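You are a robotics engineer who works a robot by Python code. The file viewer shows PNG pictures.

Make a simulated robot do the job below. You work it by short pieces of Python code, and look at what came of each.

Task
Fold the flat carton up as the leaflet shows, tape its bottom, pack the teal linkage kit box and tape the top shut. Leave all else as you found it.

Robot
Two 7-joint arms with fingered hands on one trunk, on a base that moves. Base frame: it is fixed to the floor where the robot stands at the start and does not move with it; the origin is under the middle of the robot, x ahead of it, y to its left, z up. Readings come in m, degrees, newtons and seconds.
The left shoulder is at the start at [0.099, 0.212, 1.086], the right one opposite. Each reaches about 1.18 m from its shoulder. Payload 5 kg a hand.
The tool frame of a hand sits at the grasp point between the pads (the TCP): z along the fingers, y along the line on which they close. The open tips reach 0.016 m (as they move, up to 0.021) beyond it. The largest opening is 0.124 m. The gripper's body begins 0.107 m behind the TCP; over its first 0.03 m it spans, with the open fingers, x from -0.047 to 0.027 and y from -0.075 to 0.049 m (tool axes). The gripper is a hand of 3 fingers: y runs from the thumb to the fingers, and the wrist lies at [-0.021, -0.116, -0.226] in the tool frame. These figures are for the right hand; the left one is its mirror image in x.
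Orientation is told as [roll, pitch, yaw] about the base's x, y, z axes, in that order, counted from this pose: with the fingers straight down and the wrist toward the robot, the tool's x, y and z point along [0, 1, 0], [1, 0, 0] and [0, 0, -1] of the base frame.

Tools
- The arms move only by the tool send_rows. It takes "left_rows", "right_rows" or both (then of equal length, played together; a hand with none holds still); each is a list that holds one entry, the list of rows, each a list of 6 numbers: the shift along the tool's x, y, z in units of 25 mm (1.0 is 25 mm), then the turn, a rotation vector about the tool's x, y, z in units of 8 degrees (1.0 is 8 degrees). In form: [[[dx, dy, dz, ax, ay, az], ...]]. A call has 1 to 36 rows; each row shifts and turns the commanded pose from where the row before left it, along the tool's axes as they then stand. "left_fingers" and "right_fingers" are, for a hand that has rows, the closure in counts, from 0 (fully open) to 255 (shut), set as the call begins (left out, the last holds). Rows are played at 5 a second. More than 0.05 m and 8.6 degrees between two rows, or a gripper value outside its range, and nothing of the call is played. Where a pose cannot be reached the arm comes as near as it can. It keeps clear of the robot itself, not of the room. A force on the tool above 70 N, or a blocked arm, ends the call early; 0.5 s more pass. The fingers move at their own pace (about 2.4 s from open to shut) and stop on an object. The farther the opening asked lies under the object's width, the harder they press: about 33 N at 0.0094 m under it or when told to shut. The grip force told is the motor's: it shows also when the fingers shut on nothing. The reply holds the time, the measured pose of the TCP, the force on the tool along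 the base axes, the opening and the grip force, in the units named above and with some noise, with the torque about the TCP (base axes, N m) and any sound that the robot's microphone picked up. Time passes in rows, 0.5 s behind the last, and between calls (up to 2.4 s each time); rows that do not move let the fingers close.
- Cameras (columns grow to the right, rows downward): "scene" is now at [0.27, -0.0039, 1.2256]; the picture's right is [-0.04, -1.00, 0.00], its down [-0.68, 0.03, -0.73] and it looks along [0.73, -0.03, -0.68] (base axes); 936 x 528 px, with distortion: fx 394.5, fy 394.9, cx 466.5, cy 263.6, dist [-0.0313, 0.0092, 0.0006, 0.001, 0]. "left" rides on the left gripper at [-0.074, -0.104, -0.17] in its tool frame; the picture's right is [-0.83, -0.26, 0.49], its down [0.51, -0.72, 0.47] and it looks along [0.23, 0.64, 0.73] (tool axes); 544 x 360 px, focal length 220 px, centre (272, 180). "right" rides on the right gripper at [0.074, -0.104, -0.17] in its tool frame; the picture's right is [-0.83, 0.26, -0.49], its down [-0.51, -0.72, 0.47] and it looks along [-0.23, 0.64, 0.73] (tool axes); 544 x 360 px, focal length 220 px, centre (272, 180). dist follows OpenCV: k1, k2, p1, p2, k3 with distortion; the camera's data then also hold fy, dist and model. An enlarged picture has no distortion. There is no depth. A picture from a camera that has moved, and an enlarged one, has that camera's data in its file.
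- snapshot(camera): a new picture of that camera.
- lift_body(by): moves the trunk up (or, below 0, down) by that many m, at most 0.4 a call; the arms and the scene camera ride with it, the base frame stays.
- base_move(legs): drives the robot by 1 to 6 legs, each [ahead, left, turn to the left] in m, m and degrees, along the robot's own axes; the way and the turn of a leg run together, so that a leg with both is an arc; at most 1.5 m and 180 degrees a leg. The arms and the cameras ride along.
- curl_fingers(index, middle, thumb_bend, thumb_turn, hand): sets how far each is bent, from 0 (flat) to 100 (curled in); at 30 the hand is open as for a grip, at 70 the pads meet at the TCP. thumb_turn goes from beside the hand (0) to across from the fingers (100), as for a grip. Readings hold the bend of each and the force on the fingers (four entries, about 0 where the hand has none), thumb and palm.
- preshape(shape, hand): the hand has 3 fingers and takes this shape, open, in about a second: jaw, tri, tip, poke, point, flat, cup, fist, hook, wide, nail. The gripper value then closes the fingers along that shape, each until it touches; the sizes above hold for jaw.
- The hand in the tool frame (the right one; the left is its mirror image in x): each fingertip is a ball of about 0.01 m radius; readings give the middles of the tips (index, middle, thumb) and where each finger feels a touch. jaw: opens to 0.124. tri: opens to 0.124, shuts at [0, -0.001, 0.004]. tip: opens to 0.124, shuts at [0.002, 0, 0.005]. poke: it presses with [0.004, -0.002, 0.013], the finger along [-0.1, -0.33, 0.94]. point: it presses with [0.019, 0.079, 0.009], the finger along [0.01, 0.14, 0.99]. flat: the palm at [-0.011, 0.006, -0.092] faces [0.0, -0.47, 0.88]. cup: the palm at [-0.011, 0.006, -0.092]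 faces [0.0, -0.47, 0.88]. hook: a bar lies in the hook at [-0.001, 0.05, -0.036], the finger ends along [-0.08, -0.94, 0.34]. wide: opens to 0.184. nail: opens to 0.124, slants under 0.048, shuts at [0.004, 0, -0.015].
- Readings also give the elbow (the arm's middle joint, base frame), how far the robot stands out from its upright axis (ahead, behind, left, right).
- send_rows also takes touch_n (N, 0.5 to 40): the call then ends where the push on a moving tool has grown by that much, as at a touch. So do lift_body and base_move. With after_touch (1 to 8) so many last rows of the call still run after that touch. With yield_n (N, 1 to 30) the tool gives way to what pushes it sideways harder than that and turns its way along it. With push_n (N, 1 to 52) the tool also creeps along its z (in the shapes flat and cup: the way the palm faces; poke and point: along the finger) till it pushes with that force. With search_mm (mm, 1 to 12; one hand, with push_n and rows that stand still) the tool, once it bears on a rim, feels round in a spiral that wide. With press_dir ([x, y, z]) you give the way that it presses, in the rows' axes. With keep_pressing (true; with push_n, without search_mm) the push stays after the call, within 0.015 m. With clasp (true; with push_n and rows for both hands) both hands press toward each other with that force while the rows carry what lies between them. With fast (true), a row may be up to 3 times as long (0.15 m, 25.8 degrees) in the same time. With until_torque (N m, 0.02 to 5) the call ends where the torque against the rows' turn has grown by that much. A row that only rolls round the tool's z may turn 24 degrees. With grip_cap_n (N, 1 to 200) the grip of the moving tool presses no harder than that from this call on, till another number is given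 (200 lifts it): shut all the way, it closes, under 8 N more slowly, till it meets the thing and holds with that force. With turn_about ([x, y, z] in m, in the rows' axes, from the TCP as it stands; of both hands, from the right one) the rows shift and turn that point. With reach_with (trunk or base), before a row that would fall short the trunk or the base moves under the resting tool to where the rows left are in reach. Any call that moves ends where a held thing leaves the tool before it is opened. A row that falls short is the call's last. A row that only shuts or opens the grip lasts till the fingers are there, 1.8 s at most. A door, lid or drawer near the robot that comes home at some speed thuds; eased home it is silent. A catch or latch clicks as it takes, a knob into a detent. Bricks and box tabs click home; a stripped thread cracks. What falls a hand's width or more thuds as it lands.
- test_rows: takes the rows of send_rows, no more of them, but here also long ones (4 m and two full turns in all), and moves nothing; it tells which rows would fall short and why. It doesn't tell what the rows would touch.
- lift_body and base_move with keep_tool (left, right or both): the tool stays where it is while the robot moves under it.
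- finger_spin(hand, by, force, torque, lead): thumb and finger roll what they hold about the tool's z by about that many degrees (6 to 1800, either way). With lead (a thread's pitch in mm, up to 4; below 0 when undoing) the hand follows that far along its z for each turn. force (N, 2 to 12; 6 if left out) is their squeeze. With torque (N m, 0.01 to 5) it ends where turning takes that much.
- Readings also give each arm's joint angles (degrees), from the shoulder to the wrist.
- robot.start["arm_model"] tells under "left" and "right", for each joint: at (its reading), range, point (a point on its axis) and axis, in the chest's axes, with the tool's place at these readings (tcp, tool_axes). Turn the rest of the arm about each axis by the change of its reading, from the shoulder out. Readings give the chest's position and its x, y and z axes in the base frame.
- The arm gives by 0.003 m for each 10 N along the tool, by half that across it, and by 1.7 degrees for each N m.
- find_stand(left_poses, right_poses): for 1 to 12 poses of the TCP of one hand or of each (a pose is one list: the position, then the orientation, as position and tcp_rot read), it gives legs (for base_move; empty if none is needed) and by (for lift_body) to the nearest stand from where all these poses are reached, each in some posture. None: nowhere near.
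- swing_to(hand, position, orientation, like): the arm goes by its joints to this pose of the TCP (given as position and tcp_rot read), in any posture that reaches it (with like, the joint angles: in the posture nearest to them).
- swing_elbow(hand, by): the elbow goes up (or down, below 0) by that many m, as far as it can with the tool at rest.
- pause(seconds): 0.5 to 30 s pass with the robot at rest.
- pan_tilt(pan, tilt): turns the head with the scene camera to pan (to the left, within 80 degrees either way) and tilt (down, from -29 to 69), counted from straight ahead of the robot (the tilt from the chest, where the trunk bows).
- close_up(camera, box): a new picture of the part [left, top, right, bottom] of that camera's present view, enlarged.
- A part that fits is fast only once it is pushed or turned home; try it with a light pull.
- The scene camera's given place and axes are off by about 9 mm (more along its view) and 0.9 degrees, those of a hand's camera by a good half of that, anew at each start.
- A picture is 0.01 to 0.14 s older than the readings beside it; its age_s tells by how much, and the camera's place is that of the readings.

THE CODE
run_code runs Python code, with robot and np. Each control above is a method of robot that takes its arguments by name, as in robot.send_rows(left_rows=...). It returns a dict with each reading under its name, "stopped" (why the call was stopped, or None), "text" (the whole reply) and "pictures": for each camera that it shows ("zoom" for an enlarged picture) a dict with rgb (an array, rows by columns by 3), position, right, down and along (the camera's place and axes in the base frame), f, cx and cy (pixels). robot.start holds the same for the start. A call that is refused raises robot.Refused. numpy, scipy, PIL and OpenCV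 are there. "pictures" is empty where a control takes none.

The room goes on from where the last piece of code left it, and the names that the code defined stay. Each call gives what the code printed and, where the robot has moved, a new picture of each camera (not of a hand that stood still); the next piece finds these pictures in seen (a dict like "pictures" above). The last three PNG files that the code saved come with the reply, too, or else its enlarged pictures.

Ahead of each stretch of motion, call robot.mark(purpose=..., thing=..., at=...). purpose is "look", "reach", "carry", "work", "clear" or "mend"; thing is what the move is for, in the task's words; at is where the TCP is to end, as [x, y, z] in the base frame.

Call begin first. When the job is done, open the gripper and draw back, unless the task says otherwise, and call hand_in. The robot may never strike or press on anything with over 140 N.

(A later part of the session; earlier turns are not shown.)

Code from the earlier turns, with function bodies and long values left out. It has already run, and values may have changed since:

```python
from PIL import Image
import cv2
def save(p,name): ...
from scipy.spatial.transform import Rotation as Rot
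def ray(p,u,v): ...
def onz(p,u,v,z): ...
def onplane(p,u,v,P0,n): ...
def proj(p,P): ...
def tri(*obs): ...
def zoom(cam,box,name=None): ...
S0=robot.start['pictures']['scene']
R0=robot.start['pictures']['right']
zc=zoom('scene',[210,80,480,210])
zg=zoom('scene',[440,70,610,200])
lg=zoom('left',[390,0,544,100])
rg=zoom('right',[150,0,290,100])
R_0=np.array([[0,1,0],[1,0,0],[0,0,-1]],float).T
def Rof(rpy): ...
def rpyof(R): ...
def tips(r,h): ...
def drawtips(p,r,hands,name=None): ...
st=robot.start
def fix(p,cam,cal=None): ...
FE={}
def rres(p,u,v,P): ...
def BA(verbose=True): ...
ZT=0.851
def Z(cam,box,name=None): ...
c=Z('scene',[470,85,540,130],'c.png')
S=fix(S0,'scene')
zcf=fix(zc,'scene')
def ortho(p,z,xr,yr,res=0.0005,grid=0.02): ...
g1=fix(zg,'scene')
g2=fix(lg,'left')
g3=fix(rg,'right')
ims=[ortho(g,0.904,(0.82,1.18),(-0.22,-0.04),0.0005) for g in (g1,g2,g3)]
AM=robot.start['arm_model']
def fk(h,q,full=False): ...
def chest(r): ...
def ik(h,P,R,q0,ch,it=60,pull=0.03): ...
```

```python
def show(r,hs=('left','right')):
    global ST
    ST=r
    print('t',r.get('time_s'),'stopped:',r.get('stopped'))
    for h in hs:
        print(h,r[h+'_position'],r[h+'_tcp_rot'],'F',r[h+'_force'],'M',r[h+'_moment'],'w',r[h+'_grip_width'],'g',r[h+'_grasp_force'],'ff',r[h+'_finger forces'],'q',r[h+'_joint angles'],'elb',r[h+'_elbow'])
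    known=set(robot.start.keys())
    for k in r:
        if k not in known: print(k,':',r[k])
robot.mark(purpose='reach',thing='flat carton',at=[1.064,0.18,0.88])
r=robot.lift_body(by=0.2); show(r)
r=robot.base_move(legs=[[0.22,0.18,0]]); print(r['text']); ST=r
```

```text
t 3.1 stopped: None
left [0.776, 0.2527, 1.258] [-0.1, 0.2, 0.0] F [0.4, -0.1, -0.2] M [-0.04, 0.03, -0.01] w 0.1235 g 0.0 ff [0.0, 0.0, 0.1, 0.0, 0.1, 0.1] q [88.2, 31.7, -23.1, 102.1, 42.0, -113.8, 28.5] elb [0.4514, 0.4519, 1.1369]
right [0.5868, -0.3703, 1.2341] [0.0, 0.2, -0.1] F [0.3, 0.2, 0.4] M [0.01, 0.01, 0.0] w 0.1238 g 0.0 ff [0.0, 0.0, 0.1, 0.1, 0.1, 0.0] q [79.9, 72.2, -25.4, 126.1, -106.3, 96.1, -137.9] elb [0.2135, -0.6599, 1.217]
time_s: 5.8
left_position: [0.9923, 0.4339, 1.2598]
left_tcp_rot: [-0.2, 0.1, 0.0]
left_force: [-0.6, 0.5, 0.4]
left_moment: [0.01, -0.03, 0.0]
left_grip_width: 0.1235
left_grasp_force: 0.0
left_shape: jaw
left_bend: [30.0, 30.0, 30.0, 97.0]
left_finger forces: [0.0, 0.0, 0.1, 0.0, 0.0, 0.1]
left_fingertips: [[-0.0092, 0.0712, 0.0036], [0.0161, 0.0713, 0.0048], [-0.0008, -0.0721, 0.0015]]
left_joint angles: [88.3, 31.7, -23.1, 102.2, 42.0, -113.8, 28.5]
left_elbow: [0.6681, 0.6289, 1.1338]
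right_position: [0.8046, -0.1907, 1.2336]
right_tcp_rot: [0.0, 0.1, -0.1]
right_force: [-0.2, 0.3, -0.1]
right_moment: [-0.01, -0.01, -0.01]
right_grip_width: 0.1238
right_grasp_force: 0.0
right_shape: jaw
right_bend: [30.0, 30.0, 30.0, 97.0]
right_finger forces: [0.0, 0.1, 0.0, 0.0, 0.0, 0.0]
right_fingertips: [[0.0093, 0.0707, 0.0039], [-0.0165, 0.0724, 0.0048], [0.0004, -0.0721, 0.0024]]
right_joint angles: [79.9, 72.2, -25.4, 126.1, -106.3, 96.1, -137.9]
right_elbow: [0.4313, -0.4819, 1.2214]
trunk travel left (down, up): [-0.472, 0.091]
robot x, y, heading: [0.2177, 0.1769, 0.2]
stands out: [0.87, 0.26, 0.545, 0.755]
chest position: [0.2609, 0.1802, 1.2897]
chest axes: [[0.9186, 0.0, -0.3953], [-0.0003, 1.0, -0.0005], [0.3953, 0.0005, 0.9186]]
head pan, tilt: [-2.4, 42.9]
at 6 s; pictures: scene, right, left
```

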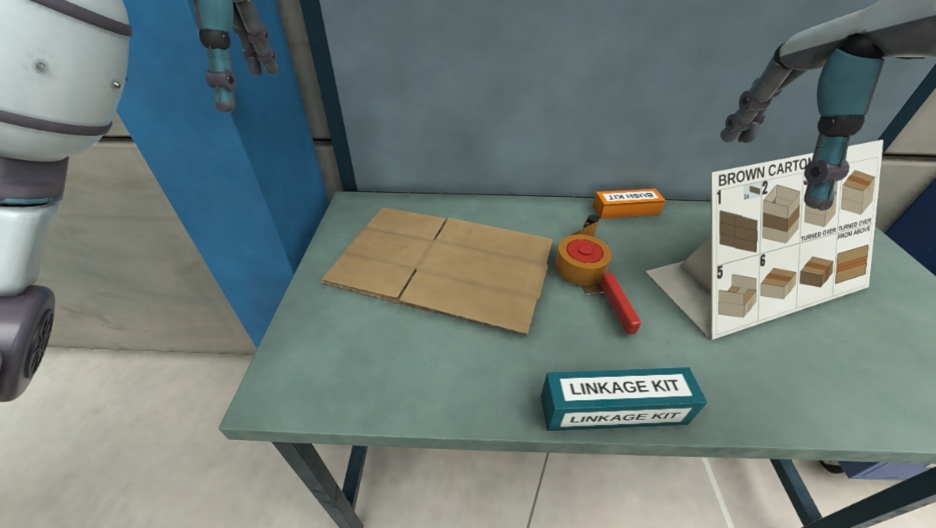

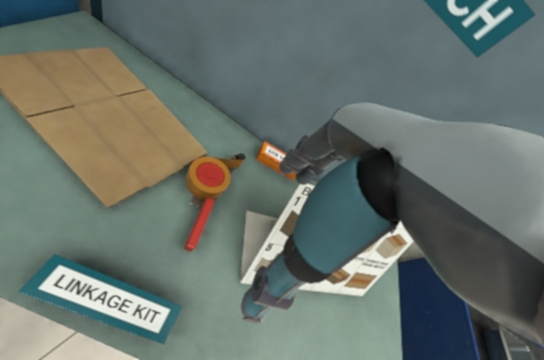

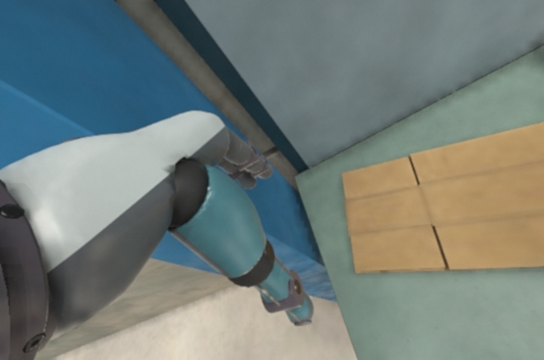

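```python
S1=seen['scene'];L1=seen['left'];R1=seen['right']
print({k:(v if k!='rgb' else v.shape) for k,v in S1.items()})
g4=zoom('right',[165,140,265,260],'a.png')
g5=zoom('scene',[520,200,700,345],'b.png')
zoom('scene',[780,200,890,310],'c.png');
```

```text
{'position': array([0.4282, 0.177 , 1.4362]), 'right': array([-0.0423, -0.9991,  0.0005]), 'down': array([-0.6809,  0.0285, -0.7318]), 'along': array([ 0.7312, -0.0313, -0.6815]), 'f': 394.5, 'cx': 466.5, 'cy': 263.6, 'fy': 394.9, 'dist': array([-0.0313,  0.0092,  0.0006,  0.001 ,  0.    ]), 'model': 'radial', 'age_s': 0.047, 'rgb': (528, 936, 3)}
at 6 s; pictures: a.png, b.png, c.png
```

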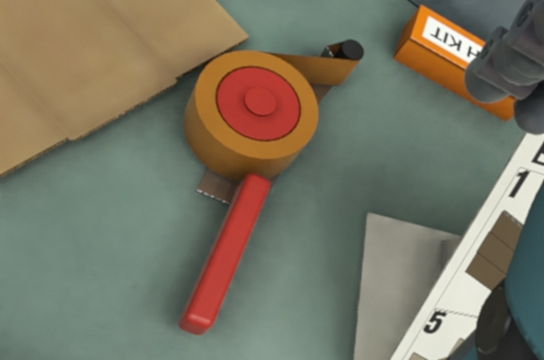

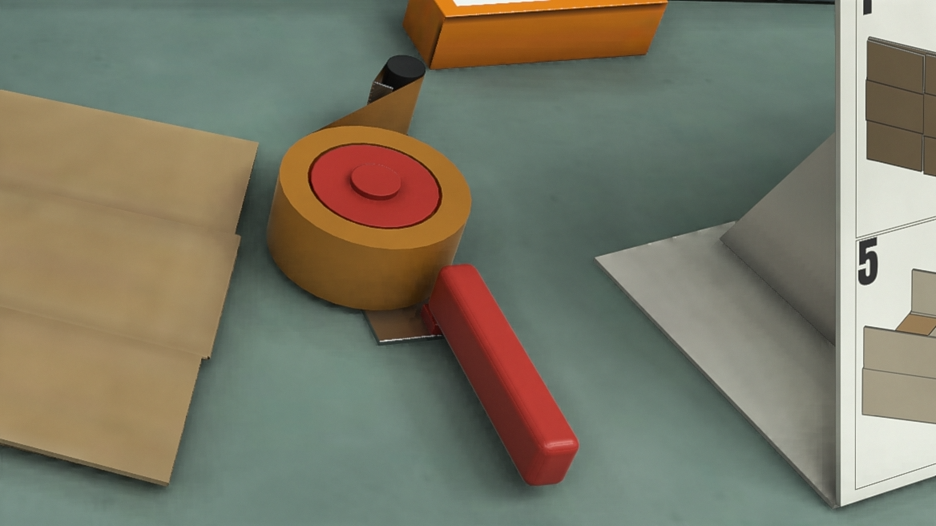

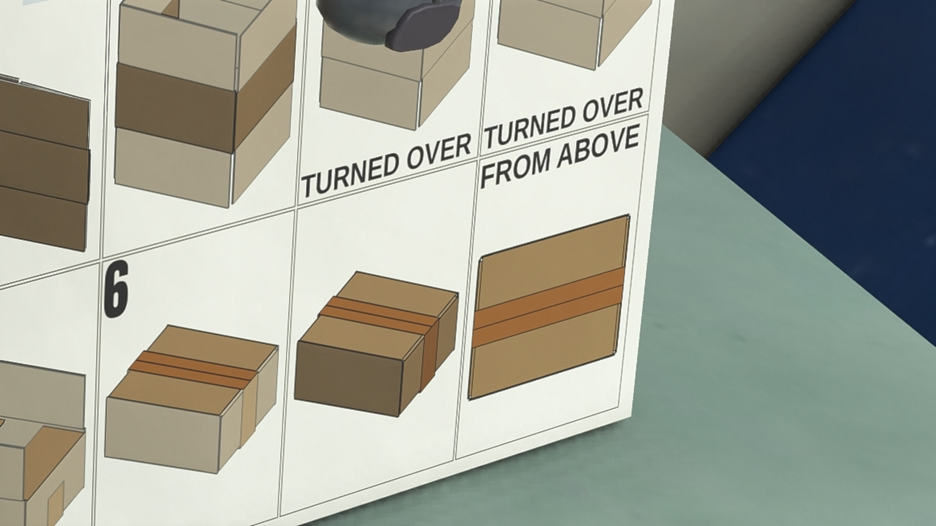

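```python
c4=zoom('scene',[305,195,570,345],'a.png')
c5=zoom('left',[325,110,544,285],'b.png')
c6=zoom('right',[0,40,230,215],'c.png')
```

```text
at 6 s; pictures: a.png, b.png, c.png
```

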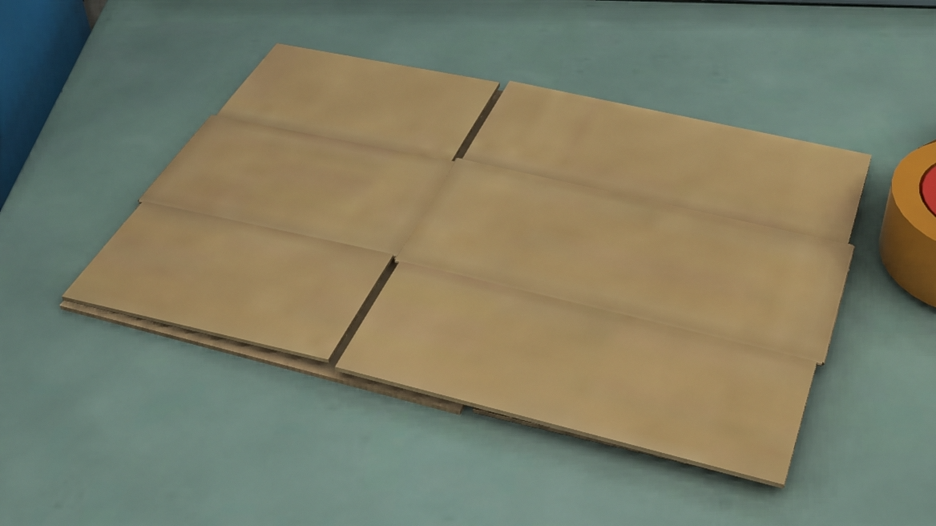

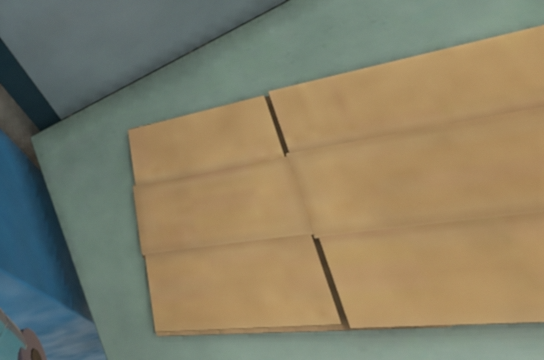

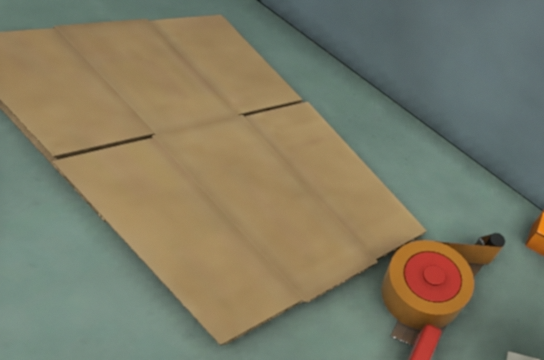

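```python
FE['c_nr']+=[('scene',c4,784,484),('right',c6,221,343)]
FE['c_fr']+=[('scene',c4,871,154),('right',c6,426,232)]
FE['c_fl']+=[('scene',c4,278,44),('left',c5,128,129),('right',c6,222,15)]
FE['c_slot_n']+=[('scene',c4,336,367),('left',c5,349,327),('right',c6,55,159)]
FE['c_slot_f']+=[('scene',c4,510,81),('left',c5,269,91),('right',c6,306,101)]
FE['c_nl']=[('scene',zc,52,287),('scene',c4,63,296),('left',c5,156,331)]
FE['c_l1']=[('scene',c4,139,202),('left',c5,143,254)]
FE['c_r1']=[('scene',c4,825,361),('right',c6,307,302)]
FE['c_r2']=[('scene',c4,854,245),('right',c6,377,262)]
FE['hub']+=[('scene',g5,376,179),('right',g4,260,100)]
FE['roller']+=[('scene',g5,404,67),('right',g4,350,49)]
FE['leaf']+=[('scene',g5,596,258),('right',g4,369,213)]
FE['plate']+=[('scene',g5,378,341),('right',g4,197,190)]
FE['blade']=[('scene',zoom('scene',[560,205,630,250]),0,0)][:0]+[('left',lg,105,60),('scene',g5,374,82),('right',g4,324,50)]
FE['h_near']=[('scene',zg,501,409),('right',rg,146,290),('scene',g5,559,443),('right',g4,196,319)]
FE['h_far']=[('scene',zg,432,278),('right',rg,226,186),('left',lg,350,148),('scene',g5,458,267),('right',g4,259,179)]
BA()
```

```text
scene [ 0.0112 -0.0023  0.0019] [ 0.0588  0.4806 -0.1886]
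left [-0.0021 -0.0001 -0.0025] [ 0.0317 -0.6579  0.3321]
right [-0.0045  0.0025  0.0014] [-0.3797  0.2863 -0.4717]
c_nr [0.8606 0.0299 0.8612] [0.0009, 0.0004, 0.0006, 0.0005, 0.0013]
c_notch_n [1.0353 0.239  0.862 ] [0.0007, 0.0007]
c_notch_f [1.126  0.2034 0.8638] [0.0001, 0.0001]
c_fr [ 1.1206 -0.0675  0.8646] [0.0042, 0.0015, 0.0015, 0.0034]
c_slot_n [0.9514 0.268  0.8622] [0.0004, 0.0001, 0.0015, 0.0004, 0.0013]
c_slot_f [1.2133 0.1673 0.863 ] [0.001, 0.0022, 0.0005, 0.0016, 0.0018]
c_fl [1.2771 0.3372 0.8538] [0.0006, 0.001, 0.0006, 0.0011, 0.0005]
hub [ 1.0344 -0.1122  0.9075] [0.0003, 0.0008, 0.0009, 0.0004, 0.0006]
roller [ 1.1433 -0.1605  0.9053] [0.0011, 0.0003, 0.0004, 0.0004, 0.0013]
plate [ 0.9603 -0.1063  0.8514] [0.0002, 0.0003, 0.0004, 0.0008, 0.0006]
leaf [ 1.0229 -0.2546  0.8508] [0.0007, 0.0007, 0.0006, 0.0006, 0.0012]
t_tfl [0.7441 0.0258 0.9192] [0.0004, 0.0003, 0.0003]
t_tfr [ 0.7435 -0.1929  0.9187] [0.0001, 0.0001]
t_tnr [ 0.6869 -0.193   0.9185] [0.0003, 0.0003]
t_bnr [ 0.6869 -0.1926  0.8506] [0.0009, 0.0009]
c_nl [1.0175 0.4343 0.8559] [0.0002, 0.0002, 0.0001]
c_l1 [1.1039 0.4057 0.8536] [0.0005, 0.0005]
c_r1 [ 0.9443 -0.0068  0.8607] [0.0003, 0.0003]
c_r2 [ 1.038  -0.0418  0.8614] [0.0002, 0.0002]
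blade [ 1.1278 -0.137   0.9044] [0.0015, 0.0008, 0.0022]
h_near [ 0.8525 -0.1571  0.8916] [0.002, 0.0026, 0.0006, 0.0014]
h_far [ 0.9743 -0.1446  0.8946] [0.0004, 0.001, 0.001, 0.0005, 0.0007]
[0.0009, 0.0013, 0.0018, 0.0012, 0.0008, 0.0013, 0.0012, 0.0019, 0.002, 0.0012, 0.0012, 0.0015]
at 6 s; pictures: 039_zoom.png
```

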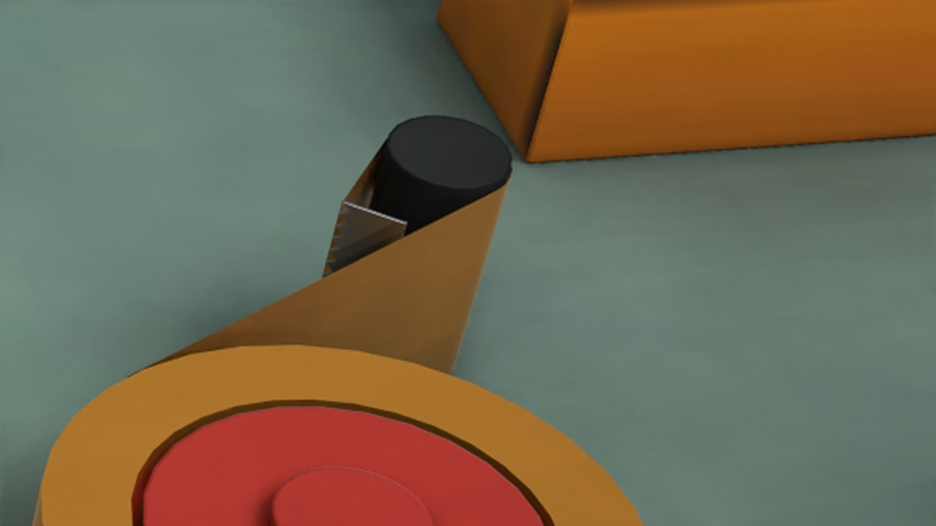

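```python
from scipy.interpolate import PchipInterpolator, CubicSpline
from scipy.spatial.transform import Slerp, RotationSpline
ZT=0.8485
A_=lambda *a: np.array(a,float)
def Rx(a): return Rot.from_euler('x',a,degrees=True).as_matrix()
def Ry(a): return Rot.from_euler('y',a,degrees=True).as_matrix()
def Rz(a): return Rot.from_euler('z',a,degrees=True).as_matrix()
def pose(h,r=None):
    r=r or ST; return np.array(r[h+'_position'],float),Rof(r[h+'_tcp_rot'])
def ang(Ra,Rb): return np.degrees(Rot.from_matrix(Ra.T@Rb).magnitude())
def dense(wps,n=400,blend=0.25):
    # piecewise-linear through waypoints, corners rounded by smoothing; returns P,R samples
    Ps=np.array([w[0] for w in wps],float);Rs=Rot.from_matrix(np.array([w[1] for w in wps]))
    d=[max(np.linalg.norm(Ps[i+1]-Ps[i]),ang(wps[i][1],wps[i+1][1])*0.005,1e-5) for i in range(len(wps)-1)]
    s=np.r_[0,np.cumsum(d)];u=np.linspace(0,s[-1],n)
    P=PchipInterpolator(s,Ps)(u) if blend and len(wps)>2 else np.stack([np.interp(u,s,Ps[:,k]) for k in range(3)],1)
    return P,Slerp(s,Rs)(np.clip(u,0,s[-1]))
def sample(paths,v=0.04,w=7.0,n=None,ease=True,blend=0.25):
    D={h:dense(wp,blend=blend) for h,wp in paths.items()};C={}
    for h,(P,R) in D.items():
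        ds=np.maximum(np.linalg.norm(np.diff(P,axis=0),axis=1)/v,np.degrees((R[:-1].inv()*R[1:]).magnitude())/w)+1e-9
        C[h]=np.r_[0,np.cumsum(ds)]
    T=max(c[-1] for c in C.values())
    if n is None: n=int(np.ceil(T+(2 if ease else 0)-1e-6))
    n=max(n,1)
    sp=np.ones(n)
    if ease and n>=4: sp[0]=sp[-1]=0.35; sp[1]=sp[-2]=0.75
    f=np.r_[0,np.cumsum(sp)]/sp.sum();out={}
    for h,(P,R) in D.items():
        idx=np.interp(f*C[h][-1],C[h],np.arange(len(P)))
        Pi=np.stack([np.interp(idx,np.arange(len(P)),P[:,k]) for k in range(3)],1)
        Ri=Slerp(np.arange(len(P)),R)(np.clip(idx,0,len(P)-1)).as_matrix()
        out[h]=list(zip(Pi,Ri))
    return out
def torows(seq):
    rows=[]
    for (P0,R0_),(P1,R1_) in zip(seq[:-1],seq[1:]):
        rows.append([float(x) for x in np.r_[R0_.T@(P1-P0)/0.025,np.degrees(Rot.from_matrix(R0_.T@R1_).as_rotvec())/8]])
    return rows
CMD={}
def go(left=None,right=None,v=0.04,w=7.0,n=None,ease=True,blend=0.25,pre=0,post=0,test=False,usecmd=(),quiet=False,**kw):
    paths={}
    for h,wp in (('left',left),('right',right)):
        if wp is not None: paths[h]=[CMD[h] if h in usecmd else pose(h)]+[(np.array(p,float),R) for p,R in wp]
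    sq=sample(paths,v,w,n,ease,blend)
    return play(sq,pre,post,test,quiet,**kw)
def play(sq,pre=0,post=0,test=False,quiet=False,**kw):
    global ST
    rows={h:[[0.0]*6]*pre+torows(s)+[[0.0]*6]*post for h,s in sq.items()}
    N=len(next(iter(rows.values())))
    if test:
        r=robot.test_rows(**{h+'_rows':[x[:36]] for h,x in rows.items()}); print(N,'rows:',r['text']); return r
    for i in range(0,N,36):
        r=robot.send_rows(**{h+'_rows':[x[i:i+36]] for h,x in rows.items()},**kw)
        if r['stopped']: break
    for h in sq: CMD[h]=sq[h][-1] if not r['stopped'] else pose(h,r)
    ST=r
    if not quiet: print(N,'rows'); show(r,tuple(sq))
    return r
def iktrack(h,wps,q0=None,label='',every=3):
    q=np.array(q0 if q0 is not None else ST[h+'_joint angles'],float)
    seq=sample({h:wps},ease=False)[h]
    for i,(P,R) in enumerate(seq):
        q,e,a,pts=ik(h,P,R,q,chest(ST),it=25)
        if i%every==0 or i==len(seq)-1 or e>0.002: print(label,i,P.round(3),'q',q.round(0),'err %.3f %.1f'%(e,a),'elb',pts[3].round(2),'wr',pts[5].round(2))
    return q
Cc0=A_(1.069,0.1835,0.882)
Rl0=Rof([0,0,-13])
go(left=[(Cc0+[-0.01,0.03,0.08],Rl0),(Cc0,Rl0),(A_(0.93,0.255,0.872),Rof([0,0,0]))],right=[(A_(0.86,-0.08,1.05),Rz(-8)@Rx(30)@R_0)],test=True)
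yaw=-8
q=iktrack('left',[pose('left'),(Cc0,Rl0),(A_(0.93,0.255,0.872),Rof([0,0,0])),(A_(0.89,0.49,0.87),Rz(yaw)@Rx(-45)@R_0),(A_(0.85,0.22,1.12),Rz(yaw)@Rx(-45)@R_0),(A_(0.92,0.225,0.98),Rz(yaw)@Rx(-90)@R_0),(A_(0.92,0.3,1.05),Rz(yaw)@Ry(80)@Rx(-90)@R_0)],label='L',every=5)
q=iktrack('right',[pose('right'),(A_(0.9,0.026,0.865),Rz(yaw)@Rx(30)@R_0),(A_(0.9,0.02,0.98),Rz(yaw)@Rx(90)@R_0),(A_(0.92,0.1,1.05),Rz(yaw)@Ry(80)@Rx(90)@R_0)],label='R',every=5)
```

```text
18 rows: every row is in reach
left fingertips at the last pose, as now bent (base frame): [[1.0, 0.247, 0.868], [1.0, 0.272, 0.867], [0.857, 0.256, 0.87]]
right fingertips at the last pose, as now bent (base frame): [[0.931, -0.08, 1.052], [0.929, -0.101, 1.038], [0.788, -0.069, 1.049]]
L 0 [0.992 0.434 1.26 ] q [ 100.   45.  -44.  102.   58. -100.   40.] err 0.000 0.0 elb [0.63 0.71 1.22] wr [0.88 0.46 1.49]
L 5 [1.037 0.309 1.111] q [109.  42. -78. 100.  59. -78.  55.] err 0.000 0.0 elb [0.66 0.69 1.26] wr [0.92 0.34 1.34]
L 10 [1.066 0.206 0.943] q [ 97.  30. -80.  90.  46. -69.  55.] err 0.000 0.0 elb [0.69 0.6  1.16] wr [0.95 0.24 1.17]
L 15 [0.951 0.235 0.873] q [ 85.  38. -78. 108.  33. -76.  69.] err 0.000 0.0 elb [0.64 0.66 1.1 ] wr [0.84 0.26 1.1 ]
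L 20 [0.903 0.415 0.87 ] q [ 71.  66. -66. 111.  61. -39.  52.] err 0.000 0.0 elb [0.46 0.81 1.14] wr [0.8  0.54 1.07]
L 25 [0.873 0.427 0.928] q [ 57.  70. -49. 110.  97. -32.  25.] err 0.000 0.0 elb [0.4  0.83 1.14] wr [0.78 0.62 1.07]
L 30 [0.856 0.282 1.063] q [ 69.  61. -47. 124.  72. -47.  62.] err 0.000 0.0 elb [0.48 0.8  1.12] wr [0.77 0.47 1.21]
L 35 [0.88  0.221 1.061] q [ 62.  54. -46. 118.  80. -32.  59.] err 0.000 0.0 elb [0.49 0.76 1.06] wr [0.79 0.45 1.14]
L 40 [0.92  0.228 0.98 ] q [ 40.  32. -21. 102.  99. -42.  38.] err 0.000 0.0 elb [0.43 0.63 0.9 ] wr [0.83 0.47 0.98]
L 45 [0.92  0.255 0.993] q [ 48.  39. -25. 104.  90. -58.  82.] err 0.000 0.0 elb [0.47 0.68 0.95] wr [0.86 0.49 1.06]
L 50 [0.92 0.3  1.05] q [ 66.  47. -37.  98. 106. -76. 110.] err 0.000 0.0 elb [0.53 0.73 1.05] wr [0.91 0.53 1.16]
R 0 [ 0.805 -0.191  1.234] q [  91.   77.  -40.  126. -104.   90. -136.] err 0.000 0.0 elb [ 0.41 -0.49  1.26] wr [ 0.69 -0.21  1.46]
R 5 [ 0.844 -0.099  1.065] q [  95.   74.  -69.  129. -120.   69. -117.] err 0.000 0.0 elb [ 0.44 -0.48  1.24] wr [ 0.73 -0.15  1.28]
R 10 [0.889 0.    0.903] q [  81.   62.  -75.  121. -141.   54.  -99.] err 0.000 0.0 elb [ 0.5  -0.44  1.15] wr [ 0.76 -0.09  1.1 ]
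R 15 [0.9   0.024 0.897] q [  49.   59.  -45.  114. -130.   26. -104.] err 0.000 0.0 elb [ 0.42 -0.43  1.05] wr [ 0.76 -0.15  1.01]
R 20 [0.9   0.02  0.977] q [  74.   67.  -83.  109. -111.  -20.  -95.] err 0.000 0.0 elb [ 0.45 -0.46  1.15] wr [ 0.75 -0.19  0.96]
R 25 [0.904 0.036 1.017] q [ 82.  69. -82. 116. -93.   4. -80.] err 0.000 0.0 elb [ 0.46 -0.47  1.18] wr [ 0.76 -0.17  1.06]
R 30 [0.915 0.078 1.044] q [ 83.  63. -70. 113. -81.  35. -59.] err 0.000 0.0 elb [ 0.5  -0.44  1.17] wr [ 0.82 -0.14  1.14]
R 32 [0.92 0.1  1.05] q [ 84.  59. -69. 110. -75.  45. -51.] err 0.000 0.0 elb [ 0.53 -0.42  1.16] wr [ 0.85 -0.12  1.16]
at 6 s; pictures: scene
```

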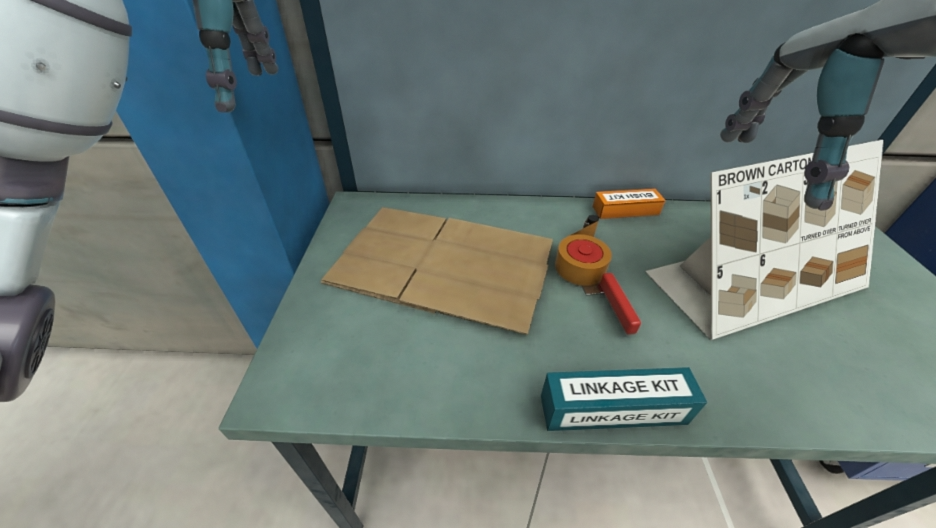

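```python
robot.mark(purpose='reach',thing='flat carton',at=[1.069,0.1835,0.878])
go(left=[(Cc0+[-0.01,0.03,0.08],Rl0),(A_(1.069,0.1835,0.879),Rl0)],right=[(A_(0.84,-0.1,1.08),Rz(-8)@Rx(30)@R_0)])
r=go(left=[(A_(1.069,0.1835,0.879),Rl0)],usecmd=['left'],n=1,post=7,push_n=5)
print(r['text'])
```

```text
14 rows
t 9.1 stopped: None
left [1.0673, 0.1832, 0.8795] [0.0, -0.2, -13.1] F [-0.5, 0.1, 2.1] M [-0.01, -0.11, -0.02] w 0.1235 g 0.1 ff [0.0, 1.4, 0.1, 0.1, 0.0, 0.1] q [72.8, 19.3, -49.6, 86.2, 28.4, -75.4, 33.1] elb [0.6435, 0.5259, 0.9981]
right [0.8401, -0.1009, 1.0815] [30.2, 0.2, -7.8] F [-0.6, -0.4, 0.0] M [-0.02, 0.03, 0.02] w 0.1238 g 0.0 ff [0.0, 0.0, 0.1, 0.0, 0.0, 0.1] q [51.3, 75.2, -23.5, 128.3, -112.3, 58.3, -115.0] elb [0.373, -0.4907, 1.1749]
left_touch : [None, [0.0118, 0.0751, 0.0156], None]
left joints allow a turn about the tool's z of : [120.0, -80.0]
right joints allow a turn about the tool's z of : [310.0, -30.0]
8 rows
t 10.9 stopped: None
left [1.0677, 0.1828, 0.8792] [0.0, -0.9, -13.0] F [-1.5, 0.6, 5.1] M [-0.04, -0.37, 0.02] w 0.124 g 0.0 ff [0.0, 5.2, 0.0, 0.1, 0.0, 0.0] q [72.6, 19.3, -49.7, 86.4, 27.8, -74.9, 33.3] elb [0.6446, 0.5219, 0.9959]
left_mean force : [-1.34, 0.31, 4.28]
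left_touch : [None, [0.0122, 0.0746, 0.0157], None]
right_mean force : [0.18, 0.06, 0.13]
left joints allow a turn about the tool's z of : [120.0, -80.0]
time_s: 10.9
left_position: [1.0677, 0.1828, 0.8792]
left_tcp_rot: [0.0, -0.9, -13.0]
left_force: [-1.5, 0.6, 5.1]
left_mean force: [-1.34, 0.31, 4.28]
left_moment: [-0.04, -0.37, 0.02]
left_grip_width: 0.124
left_grasp_force: 0.0
left_shape: jaw
left_bend: [30.0, 30.0, 30.0, 97.0]
left_finger forces: [0.0, 5.2, 0.0, 0.1, 0.0, 0.0]
left_fingertips: [[-0.0092, 0.0712, 0.0036], [0.0155, 0.0714, 0.0052], [-0.0008, -0.0721, 0.0015]]
left_touch: [-, [0.0122, 0.0746, 0.0157], -]
left_joint angles: [72.6, 19.3, -49.7, 86.4, 27.8, -74.9, 33.3]
left_elbow: [0.6446, 0.5219, 0.9959]
right_position: [0.8397, -0.1008, 1.0819]
right_tcp_rot: [30.2, 0.2, -7.8]
right_force: [0.5, -0.1, 0.4]
right_mean force: [0.18, 0.06, 0.13]
right_moment: [0.0, -0.01, -0.01]
right_grip_width: 0.1238
right_grasp_force: 0.1
right_shape: jaw
right_bend: [30.0, 30.0, 30.0, 97.0]
right_finger forces: [0.1, 0.2, 0.1, 0.0, 0.0, 0.1]
right_fingertips: [[0.0093, 0.0707, 0.0039], [-0.0165, 0.0724, 0.0048], [0.0004, -0.0721, 0.0024]]
right_joint angles: [51.3, 75.2, -23.4, 128.3, -112.2, 58.3, -115.0]
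right_elbow: [0.372, -0.4894, 1.1792]
left joints allow a turn about the tool's z of: [120.0, -80.0]
trunk travel left (down, up): [-0.472, 0.091]
robot x, y, heading: [0.2177, 0.1769, 0.2]
stands out: [0.948, 0.26, 0.439, 0.762]
chest position: [0.2599, 0.1811, 1.289]
chest axes: [[0.9187, 0.0001, -0.3949], [-0.0001, 1.0, 0.0], [0.3949, 0.0001, 0.9187]]
head pan, tilt: [-2.4, 42.9]
at 11 s; pictures: scene, right, left
```

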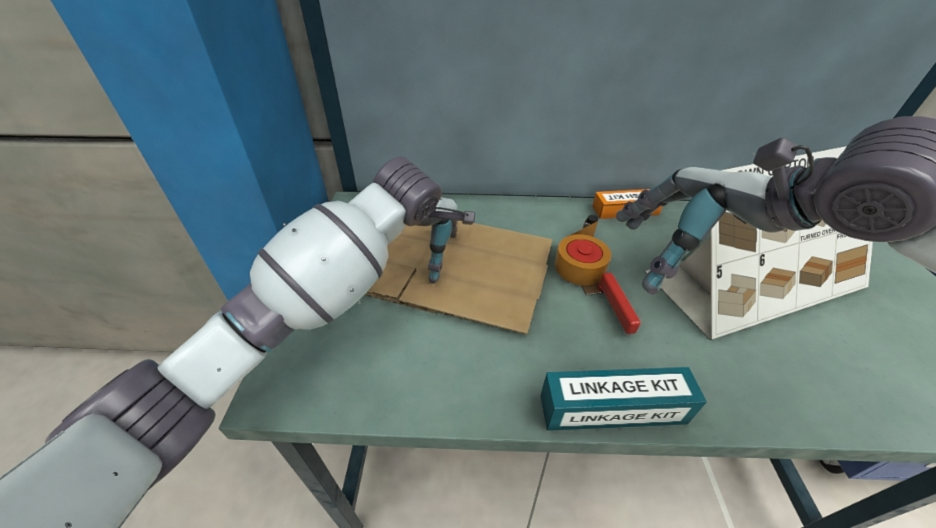

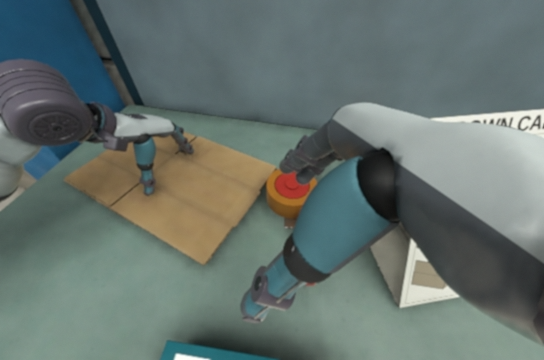

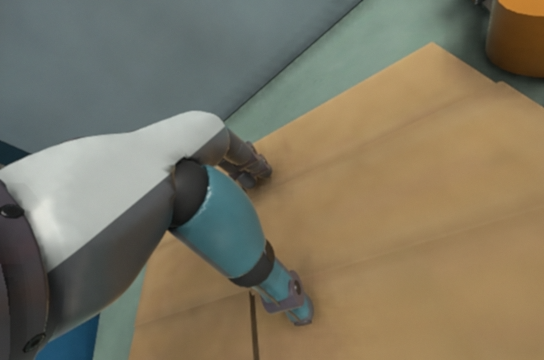

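```python
robot.mark(purpose='carry',thing='flat carton',at=[0.93,0.255,0.877])
P,R=pose('left'); Ra=Rof([0.5,-2.2,-13]); Rb=Rof([0.5,-2.2,0])
CMD['left']=(P,Rl0)
sq=sample({'left':[(P-[0,0,0.002],Ra),(A_(1.02,0.225,P[2]-0.002),Rof([0.5,-2.2,-9])),(A_(0.93,0.255,P[2]-0.002),Rb)]},v=0.016)
sq['left']=[(P,Rl0)]+[sq['left'][0]]*3+sq['left']
r=play(sq,push_n=6,press_dir=[0,0,1])
```

```text
16 rows
t 14.7 stopped: None
left [0.9317, 0.2554, 0.8777] [0.3, -1.8, -0.1] F [2.5, -0.2, 5.6] M [-0.01, 0.4, 0.01] w 0.1133 g 0.0 ff [0.1, 0.1, 0.0, 0.0, 6.2, 0.0] q [59.6, 29.6, -45.9, 112.4, 18.0, -88.8, 49.7] elb [0.5536, 0.608, 0.9513]
left_touch : [None, None, [-0.0004, -0.0641, 0.0119]]
left joints allow a turn about the tool's z of : [230.0, -40.0]
at 15 s; pictures: scene, left
```

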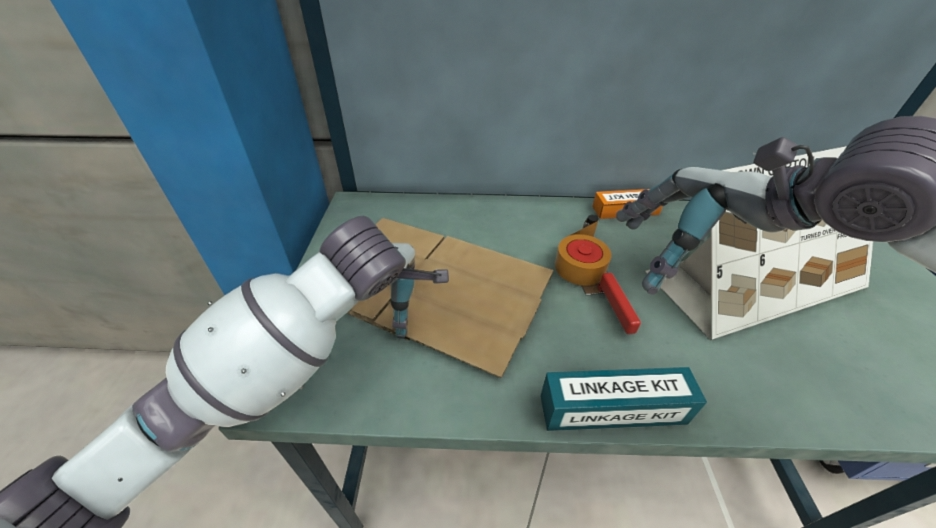

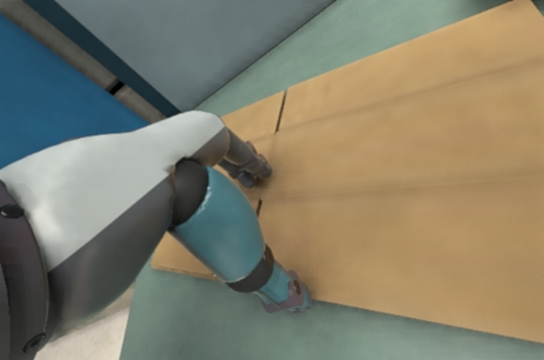

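```python
print(ST['left_bend'],ST['left_fingertips'])
a=Z('scene',[330,200,580,390],'a.png')
b=Z('left',[130,120,400,330],'b.png')
Ls=fix(seen['left'],'left');Ss=fix(seen['scene'],'scene')
Image.fromarray(np.hstack([ortho(Ss,0.860,(0.68,1.28),(-0.1,0.56),0.001,0.05),ortho(Ls,0.860,(0.68,1.28),(-0.1,0.56),0.001,0.05)])).save('c.png')
```

```text
[30.0, 30.0, 37.0, 98.0] [[-0.0092, 0.0712, 0.0036], [0.0152, 0.0722, 0.0048], [-0.0011, -0.0639, 0.0024]]
at 17 s; pictures: a.png, b.png, c.png
```

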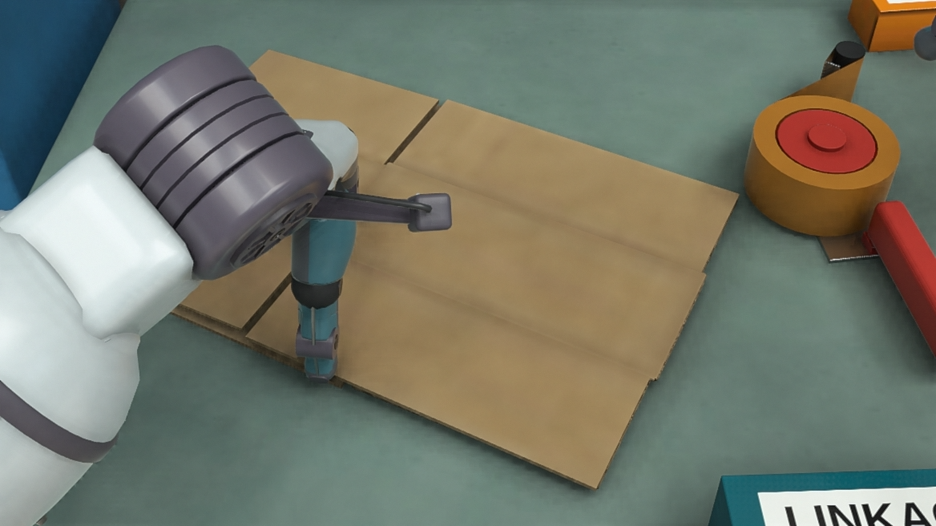

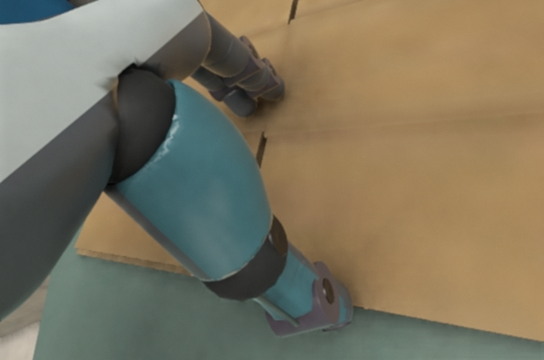

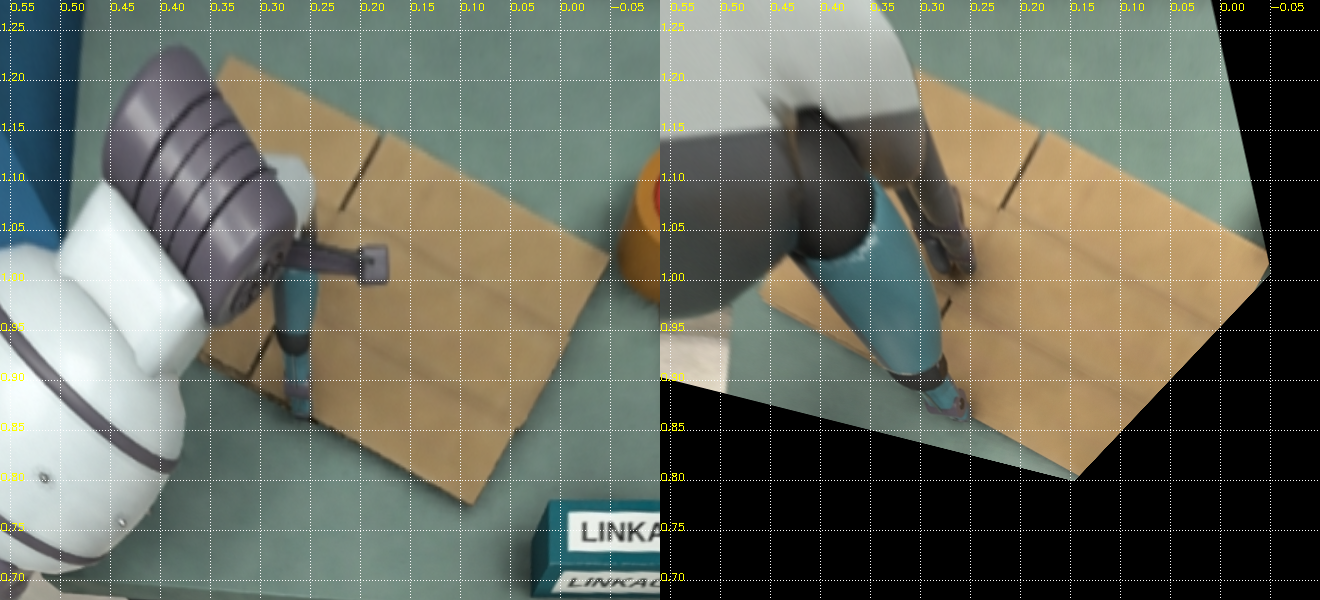

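```python
nr=onz(a,597,487,0.8625);fr=onz(a,739,193,0.8625);fl=onz(a,268,50,0.855);r1=onz(a,658,378,0.863);r2=onz(a,706,274,0.863)
nl=onz(b,77,250,0.855)
print(nr,fr,fl,nl,r1,r2)
dd=(fr-nr);dd[2]=0;dd/=np.linalg.norm(dd);uu=np.array([-dd[1],dd[0],0]);print('yaw',np.degrees(np.arctan2(dd[1],dd[0])),'yaw2',np.degrees(np.arctan2(*(fl-fr)[:2])),np.degrees(np.arctan2(*(nl-nr)[:2])))
Cm=(r1+r2)/2; print('C',Cm,'len',(fl-fr)@uu,(nl-nr)@uu,(fl-Cm)@uu,(nl-Cm)@uu)
# pillar vertical edges from two scene views
def vert(obs):
    A=[];B=[]
    for p,u,v in obs:
        o,d=ray(p,u,v);n=np.array([-d[1],d[0]]);n/=np.linalg.norm(n);A.append(n);B.append(n@o[:2])
    return np.linalg.lstsq(np.array(A),np.array(B),rcond=None)[0]
Sf=fix(S0,'scene')
print('pillar front-left',vert([(Sf,248,358),(Sf,147,190),(Ss,53,0),(Ss,228,288)]),onz(Sf,248,358,0))
print('pillar front-right ray',[onplane(Ss,u,v,[1.12,0,0],[1,0,0]) for u,v in [(187,0),(235,125),(290,268)]])
zoom('scene',[40,0,360,300],'a.png');
```

```text
[0.7737 0.087  0.8625] [ 1.0211 -0.05    0.8625] [1.2289 0.3319 0.855 ] [0.9855 0.4615 0.855 ] [0.8507 0.0387 0.863 ] [ 0.9391 -0.0091  0.863 ]
yaw -28.969869335332337 yaw2 28.554835935614392 29.50127320404223
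C [0.8949 0.0148 0.863 ] len 0.43476797926213706 0.43019282879794524 0.43921574332992236 0.4346405928657305
pillar front-left [0.9915 0.6174] [1.1172 0.7338 0.    ]
pillar front-right ray [array([1.12  , 0.5402, 1.3331]), array([1.12  , 0.5415, 1.1444]), array([1.12  , 0.5455, 0.7957])]
at 19 s; pictures: a.png
```

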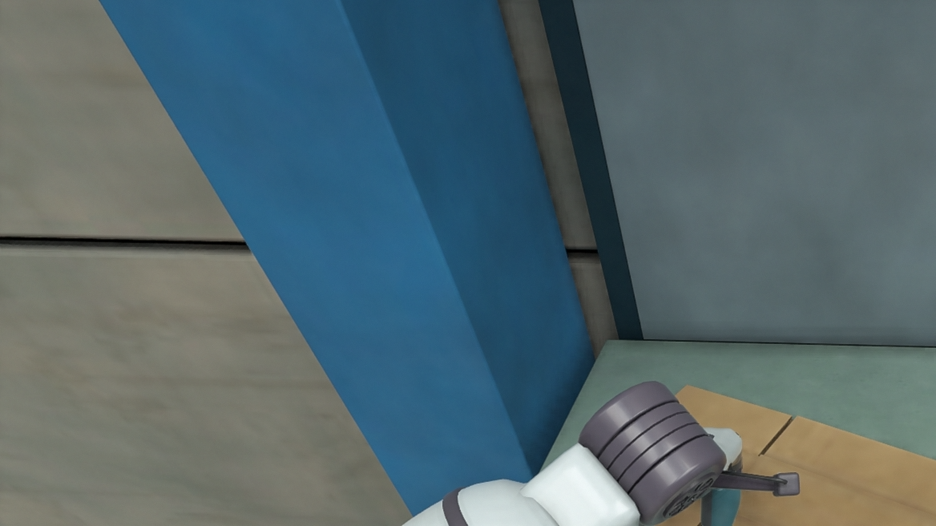

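```python
ZT=0.850
robot.mark(purpose='mend',thing='flat carton',at=[1.14,0.265,0.866])
Rh=Rof([0,4,-25])
F0=A_(Cm[0],Cm[1],0)+0.335*uu+0.162*dd   # fingertip spot behind the far edge
ft=A_(0.0035,0.0713,0.0045)
T0=F0+[0,0,ZT+0.0118]-Rh@ft
P,R=pose('left')
go(left=[(P+[0.01,0,0.025],R),(T0+[-0.01,0,0.04],Rh)],quiet=True)
r=robot.curl_fingers(thumb_bend=100,hand='left'); ST=r; print(r['left_bend'],r['left_fingertips'])
r=robot.preshape(shape='poke',hand='right'); ST=r; print(r['right_bend'],r['right_fingertips'])
show(r)
zoom('scene',[560,120,860,320],'a.png');zoom('scene',[330,130,560,300],'b.png');
```

```text
[30.0, 30.0, 96.0, 93.0] [[-0.0092, 0.0712, 0.0036], [0.0152, 0.0722, 0.0048], [-0.016, 0.0339, -0.031]]
[66.0, 92.0, 0.0, 10.0] [[0.0031, 0.011, 0.0064], [-0.0128, -0.0046, -0.0542], [0.0515, 0.0453, -0.0362]]
t 24.2 stopped: None
left [1.1215, 0.2564, 0.9097] [0.5, 3.8, -25.2] F [0.0, 0.1, -0.3] M [-0.04, -0.02, -0.02] w 0.0342 g 0.0 ff [0.0, 0.0, 0.0, 0.1, 0.0, 0.0] q [78.5, 20.8, -45.2, 74.5, 43.3, -73.4, 9.3] elb [0.6711, 0.5383, 1.0436]
right [0.8403, -0.1009, 1.0818] [30.2, 0.2, -7.8] F [-0.6, 0.4, 0.3] M [0.01, 0.0, -0.03] w 0.0 g 0.0 ff [0.0, 0.1, 0.0, 0.1, 0.1, 0.1] q [51.2, 75.3, -23.5, 128.3, -112.2, 58.3, -115.0] elb [0.3701, -0.4927, 1.1791]
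at 24 s; pictures: scene, right, left, a.png, b.png
```

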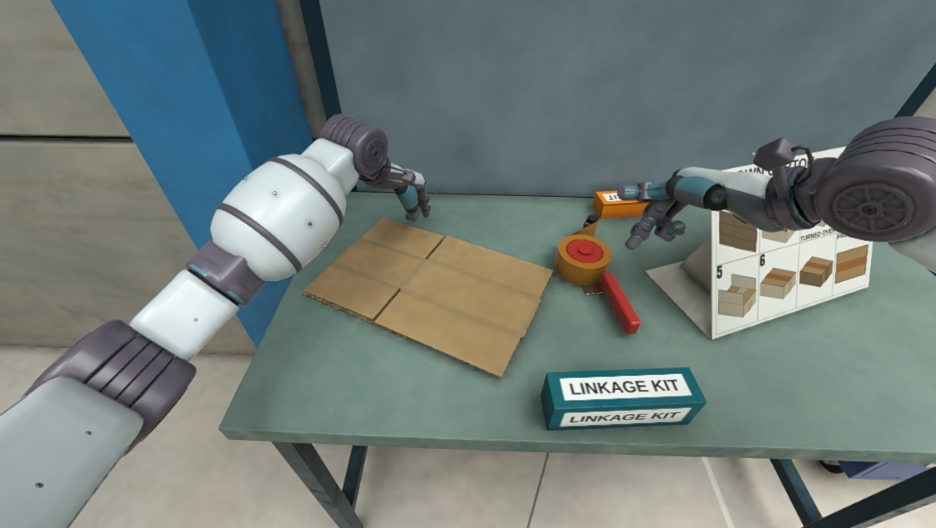

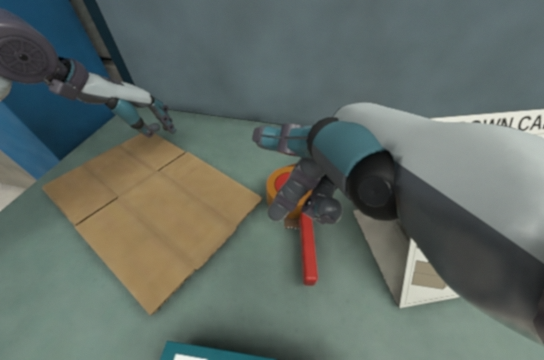

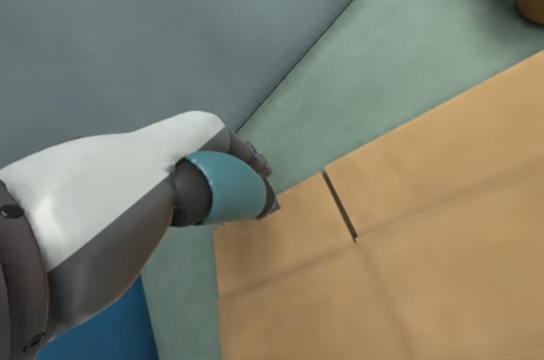

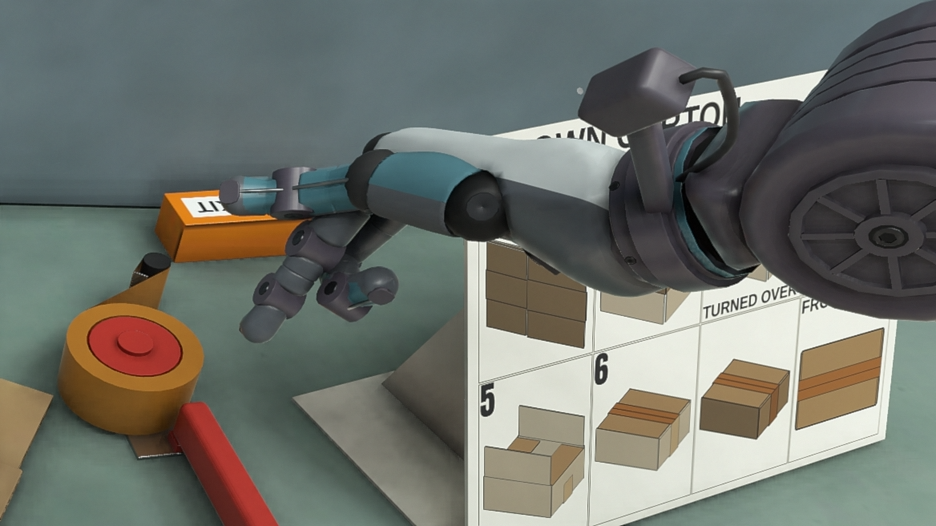

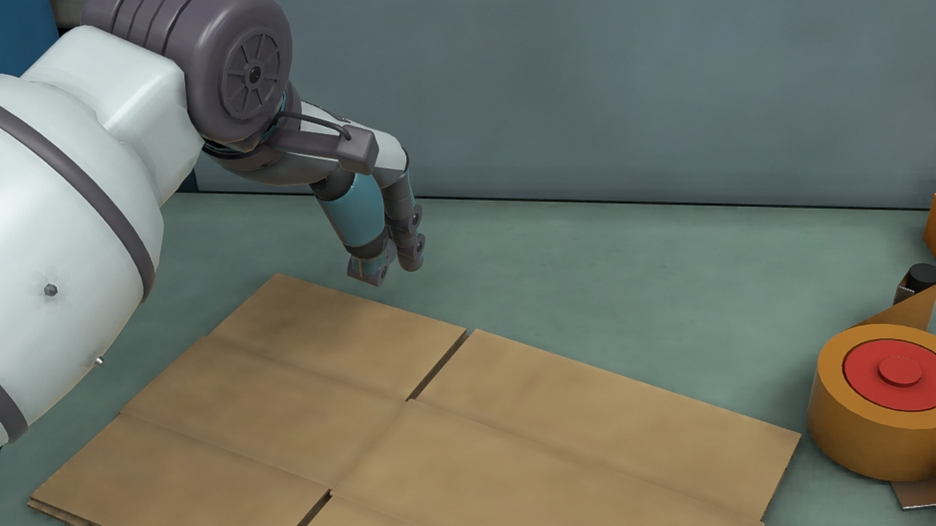

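```python
robot.mark(purpose='carry',thing='flat carton',at=[1.02,0.27,0.871])
piv=A_(Cm[0],Cm[1],0)+0.09*uu
wp=[(T0,Rh)]
go(left=wp,v=0.02,quiet=True); print(ST['left_force'],ST['left_finger forces'])
wp=[]
for th in (6,12,18,24):
    Pn=piv+Rz(th)@(A_(T0[0],T0[1],0)-piv)+[0,0,T0[2]]+A_(-0.01,0.0,0)*th/24
    wp.append((Pn,Rz(th*0.85)@Rh))
r=go(left=wp,v=0.018,usecmd=['left'])
print(r['right_bend'],r['right_fingertips'])
```

```text
[1.3, -0.4, 0.3] [0.0, 0.0, 0.0, 0.1, 0.0, 0.0]
9 rows
t 28.1 stopped: None
left [1.0396, 0.3224, 0.8703] [-0.3, 3.5, -4.2] F [1.1, -0.2, -0.1] M [0.0, 0.01, -0.01] w 0.0316 g 0.3 ff [0.2, 0.0, 0.0, 0.1, 0.1, 0.1] q [67.2, 29.4, -42.5, 92.8, 31.0, -79.9, 34.4] elb [0.5949, 0.6052, 0.9908]
left joints allow a turn about the tool's z of : [190.0, -140.0]
[65.0, 93.0, 0.0, 10.0] [[0.0035, 0.0093, 0.0062], [-0.0137, -0.0044, -0.0571], [0.0511, 0.0454, -0.0369]]
at 28 s; pictures: scene, left
```

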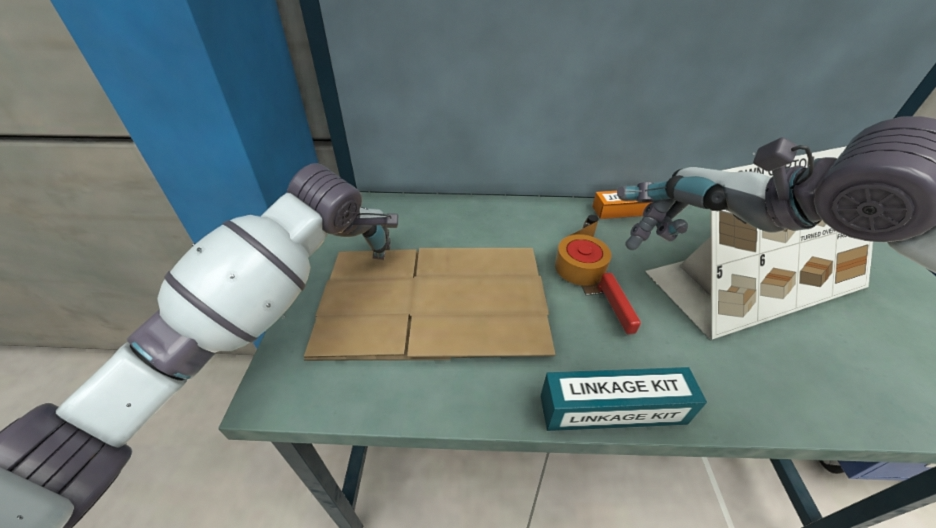

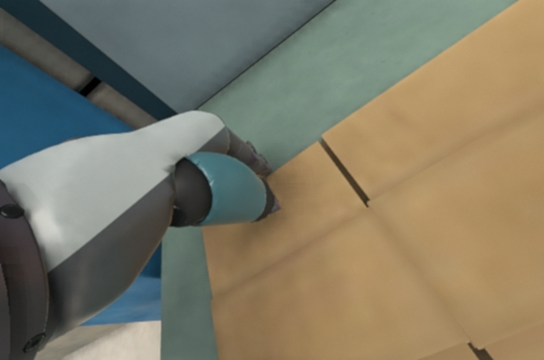

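```python
a=Z('scene',[295,225,575,380],'a.png')
b=Z('scene',[480,235,600,365],'b.png')
```

```text
at 28 s; pictures: a.png, b.png
```

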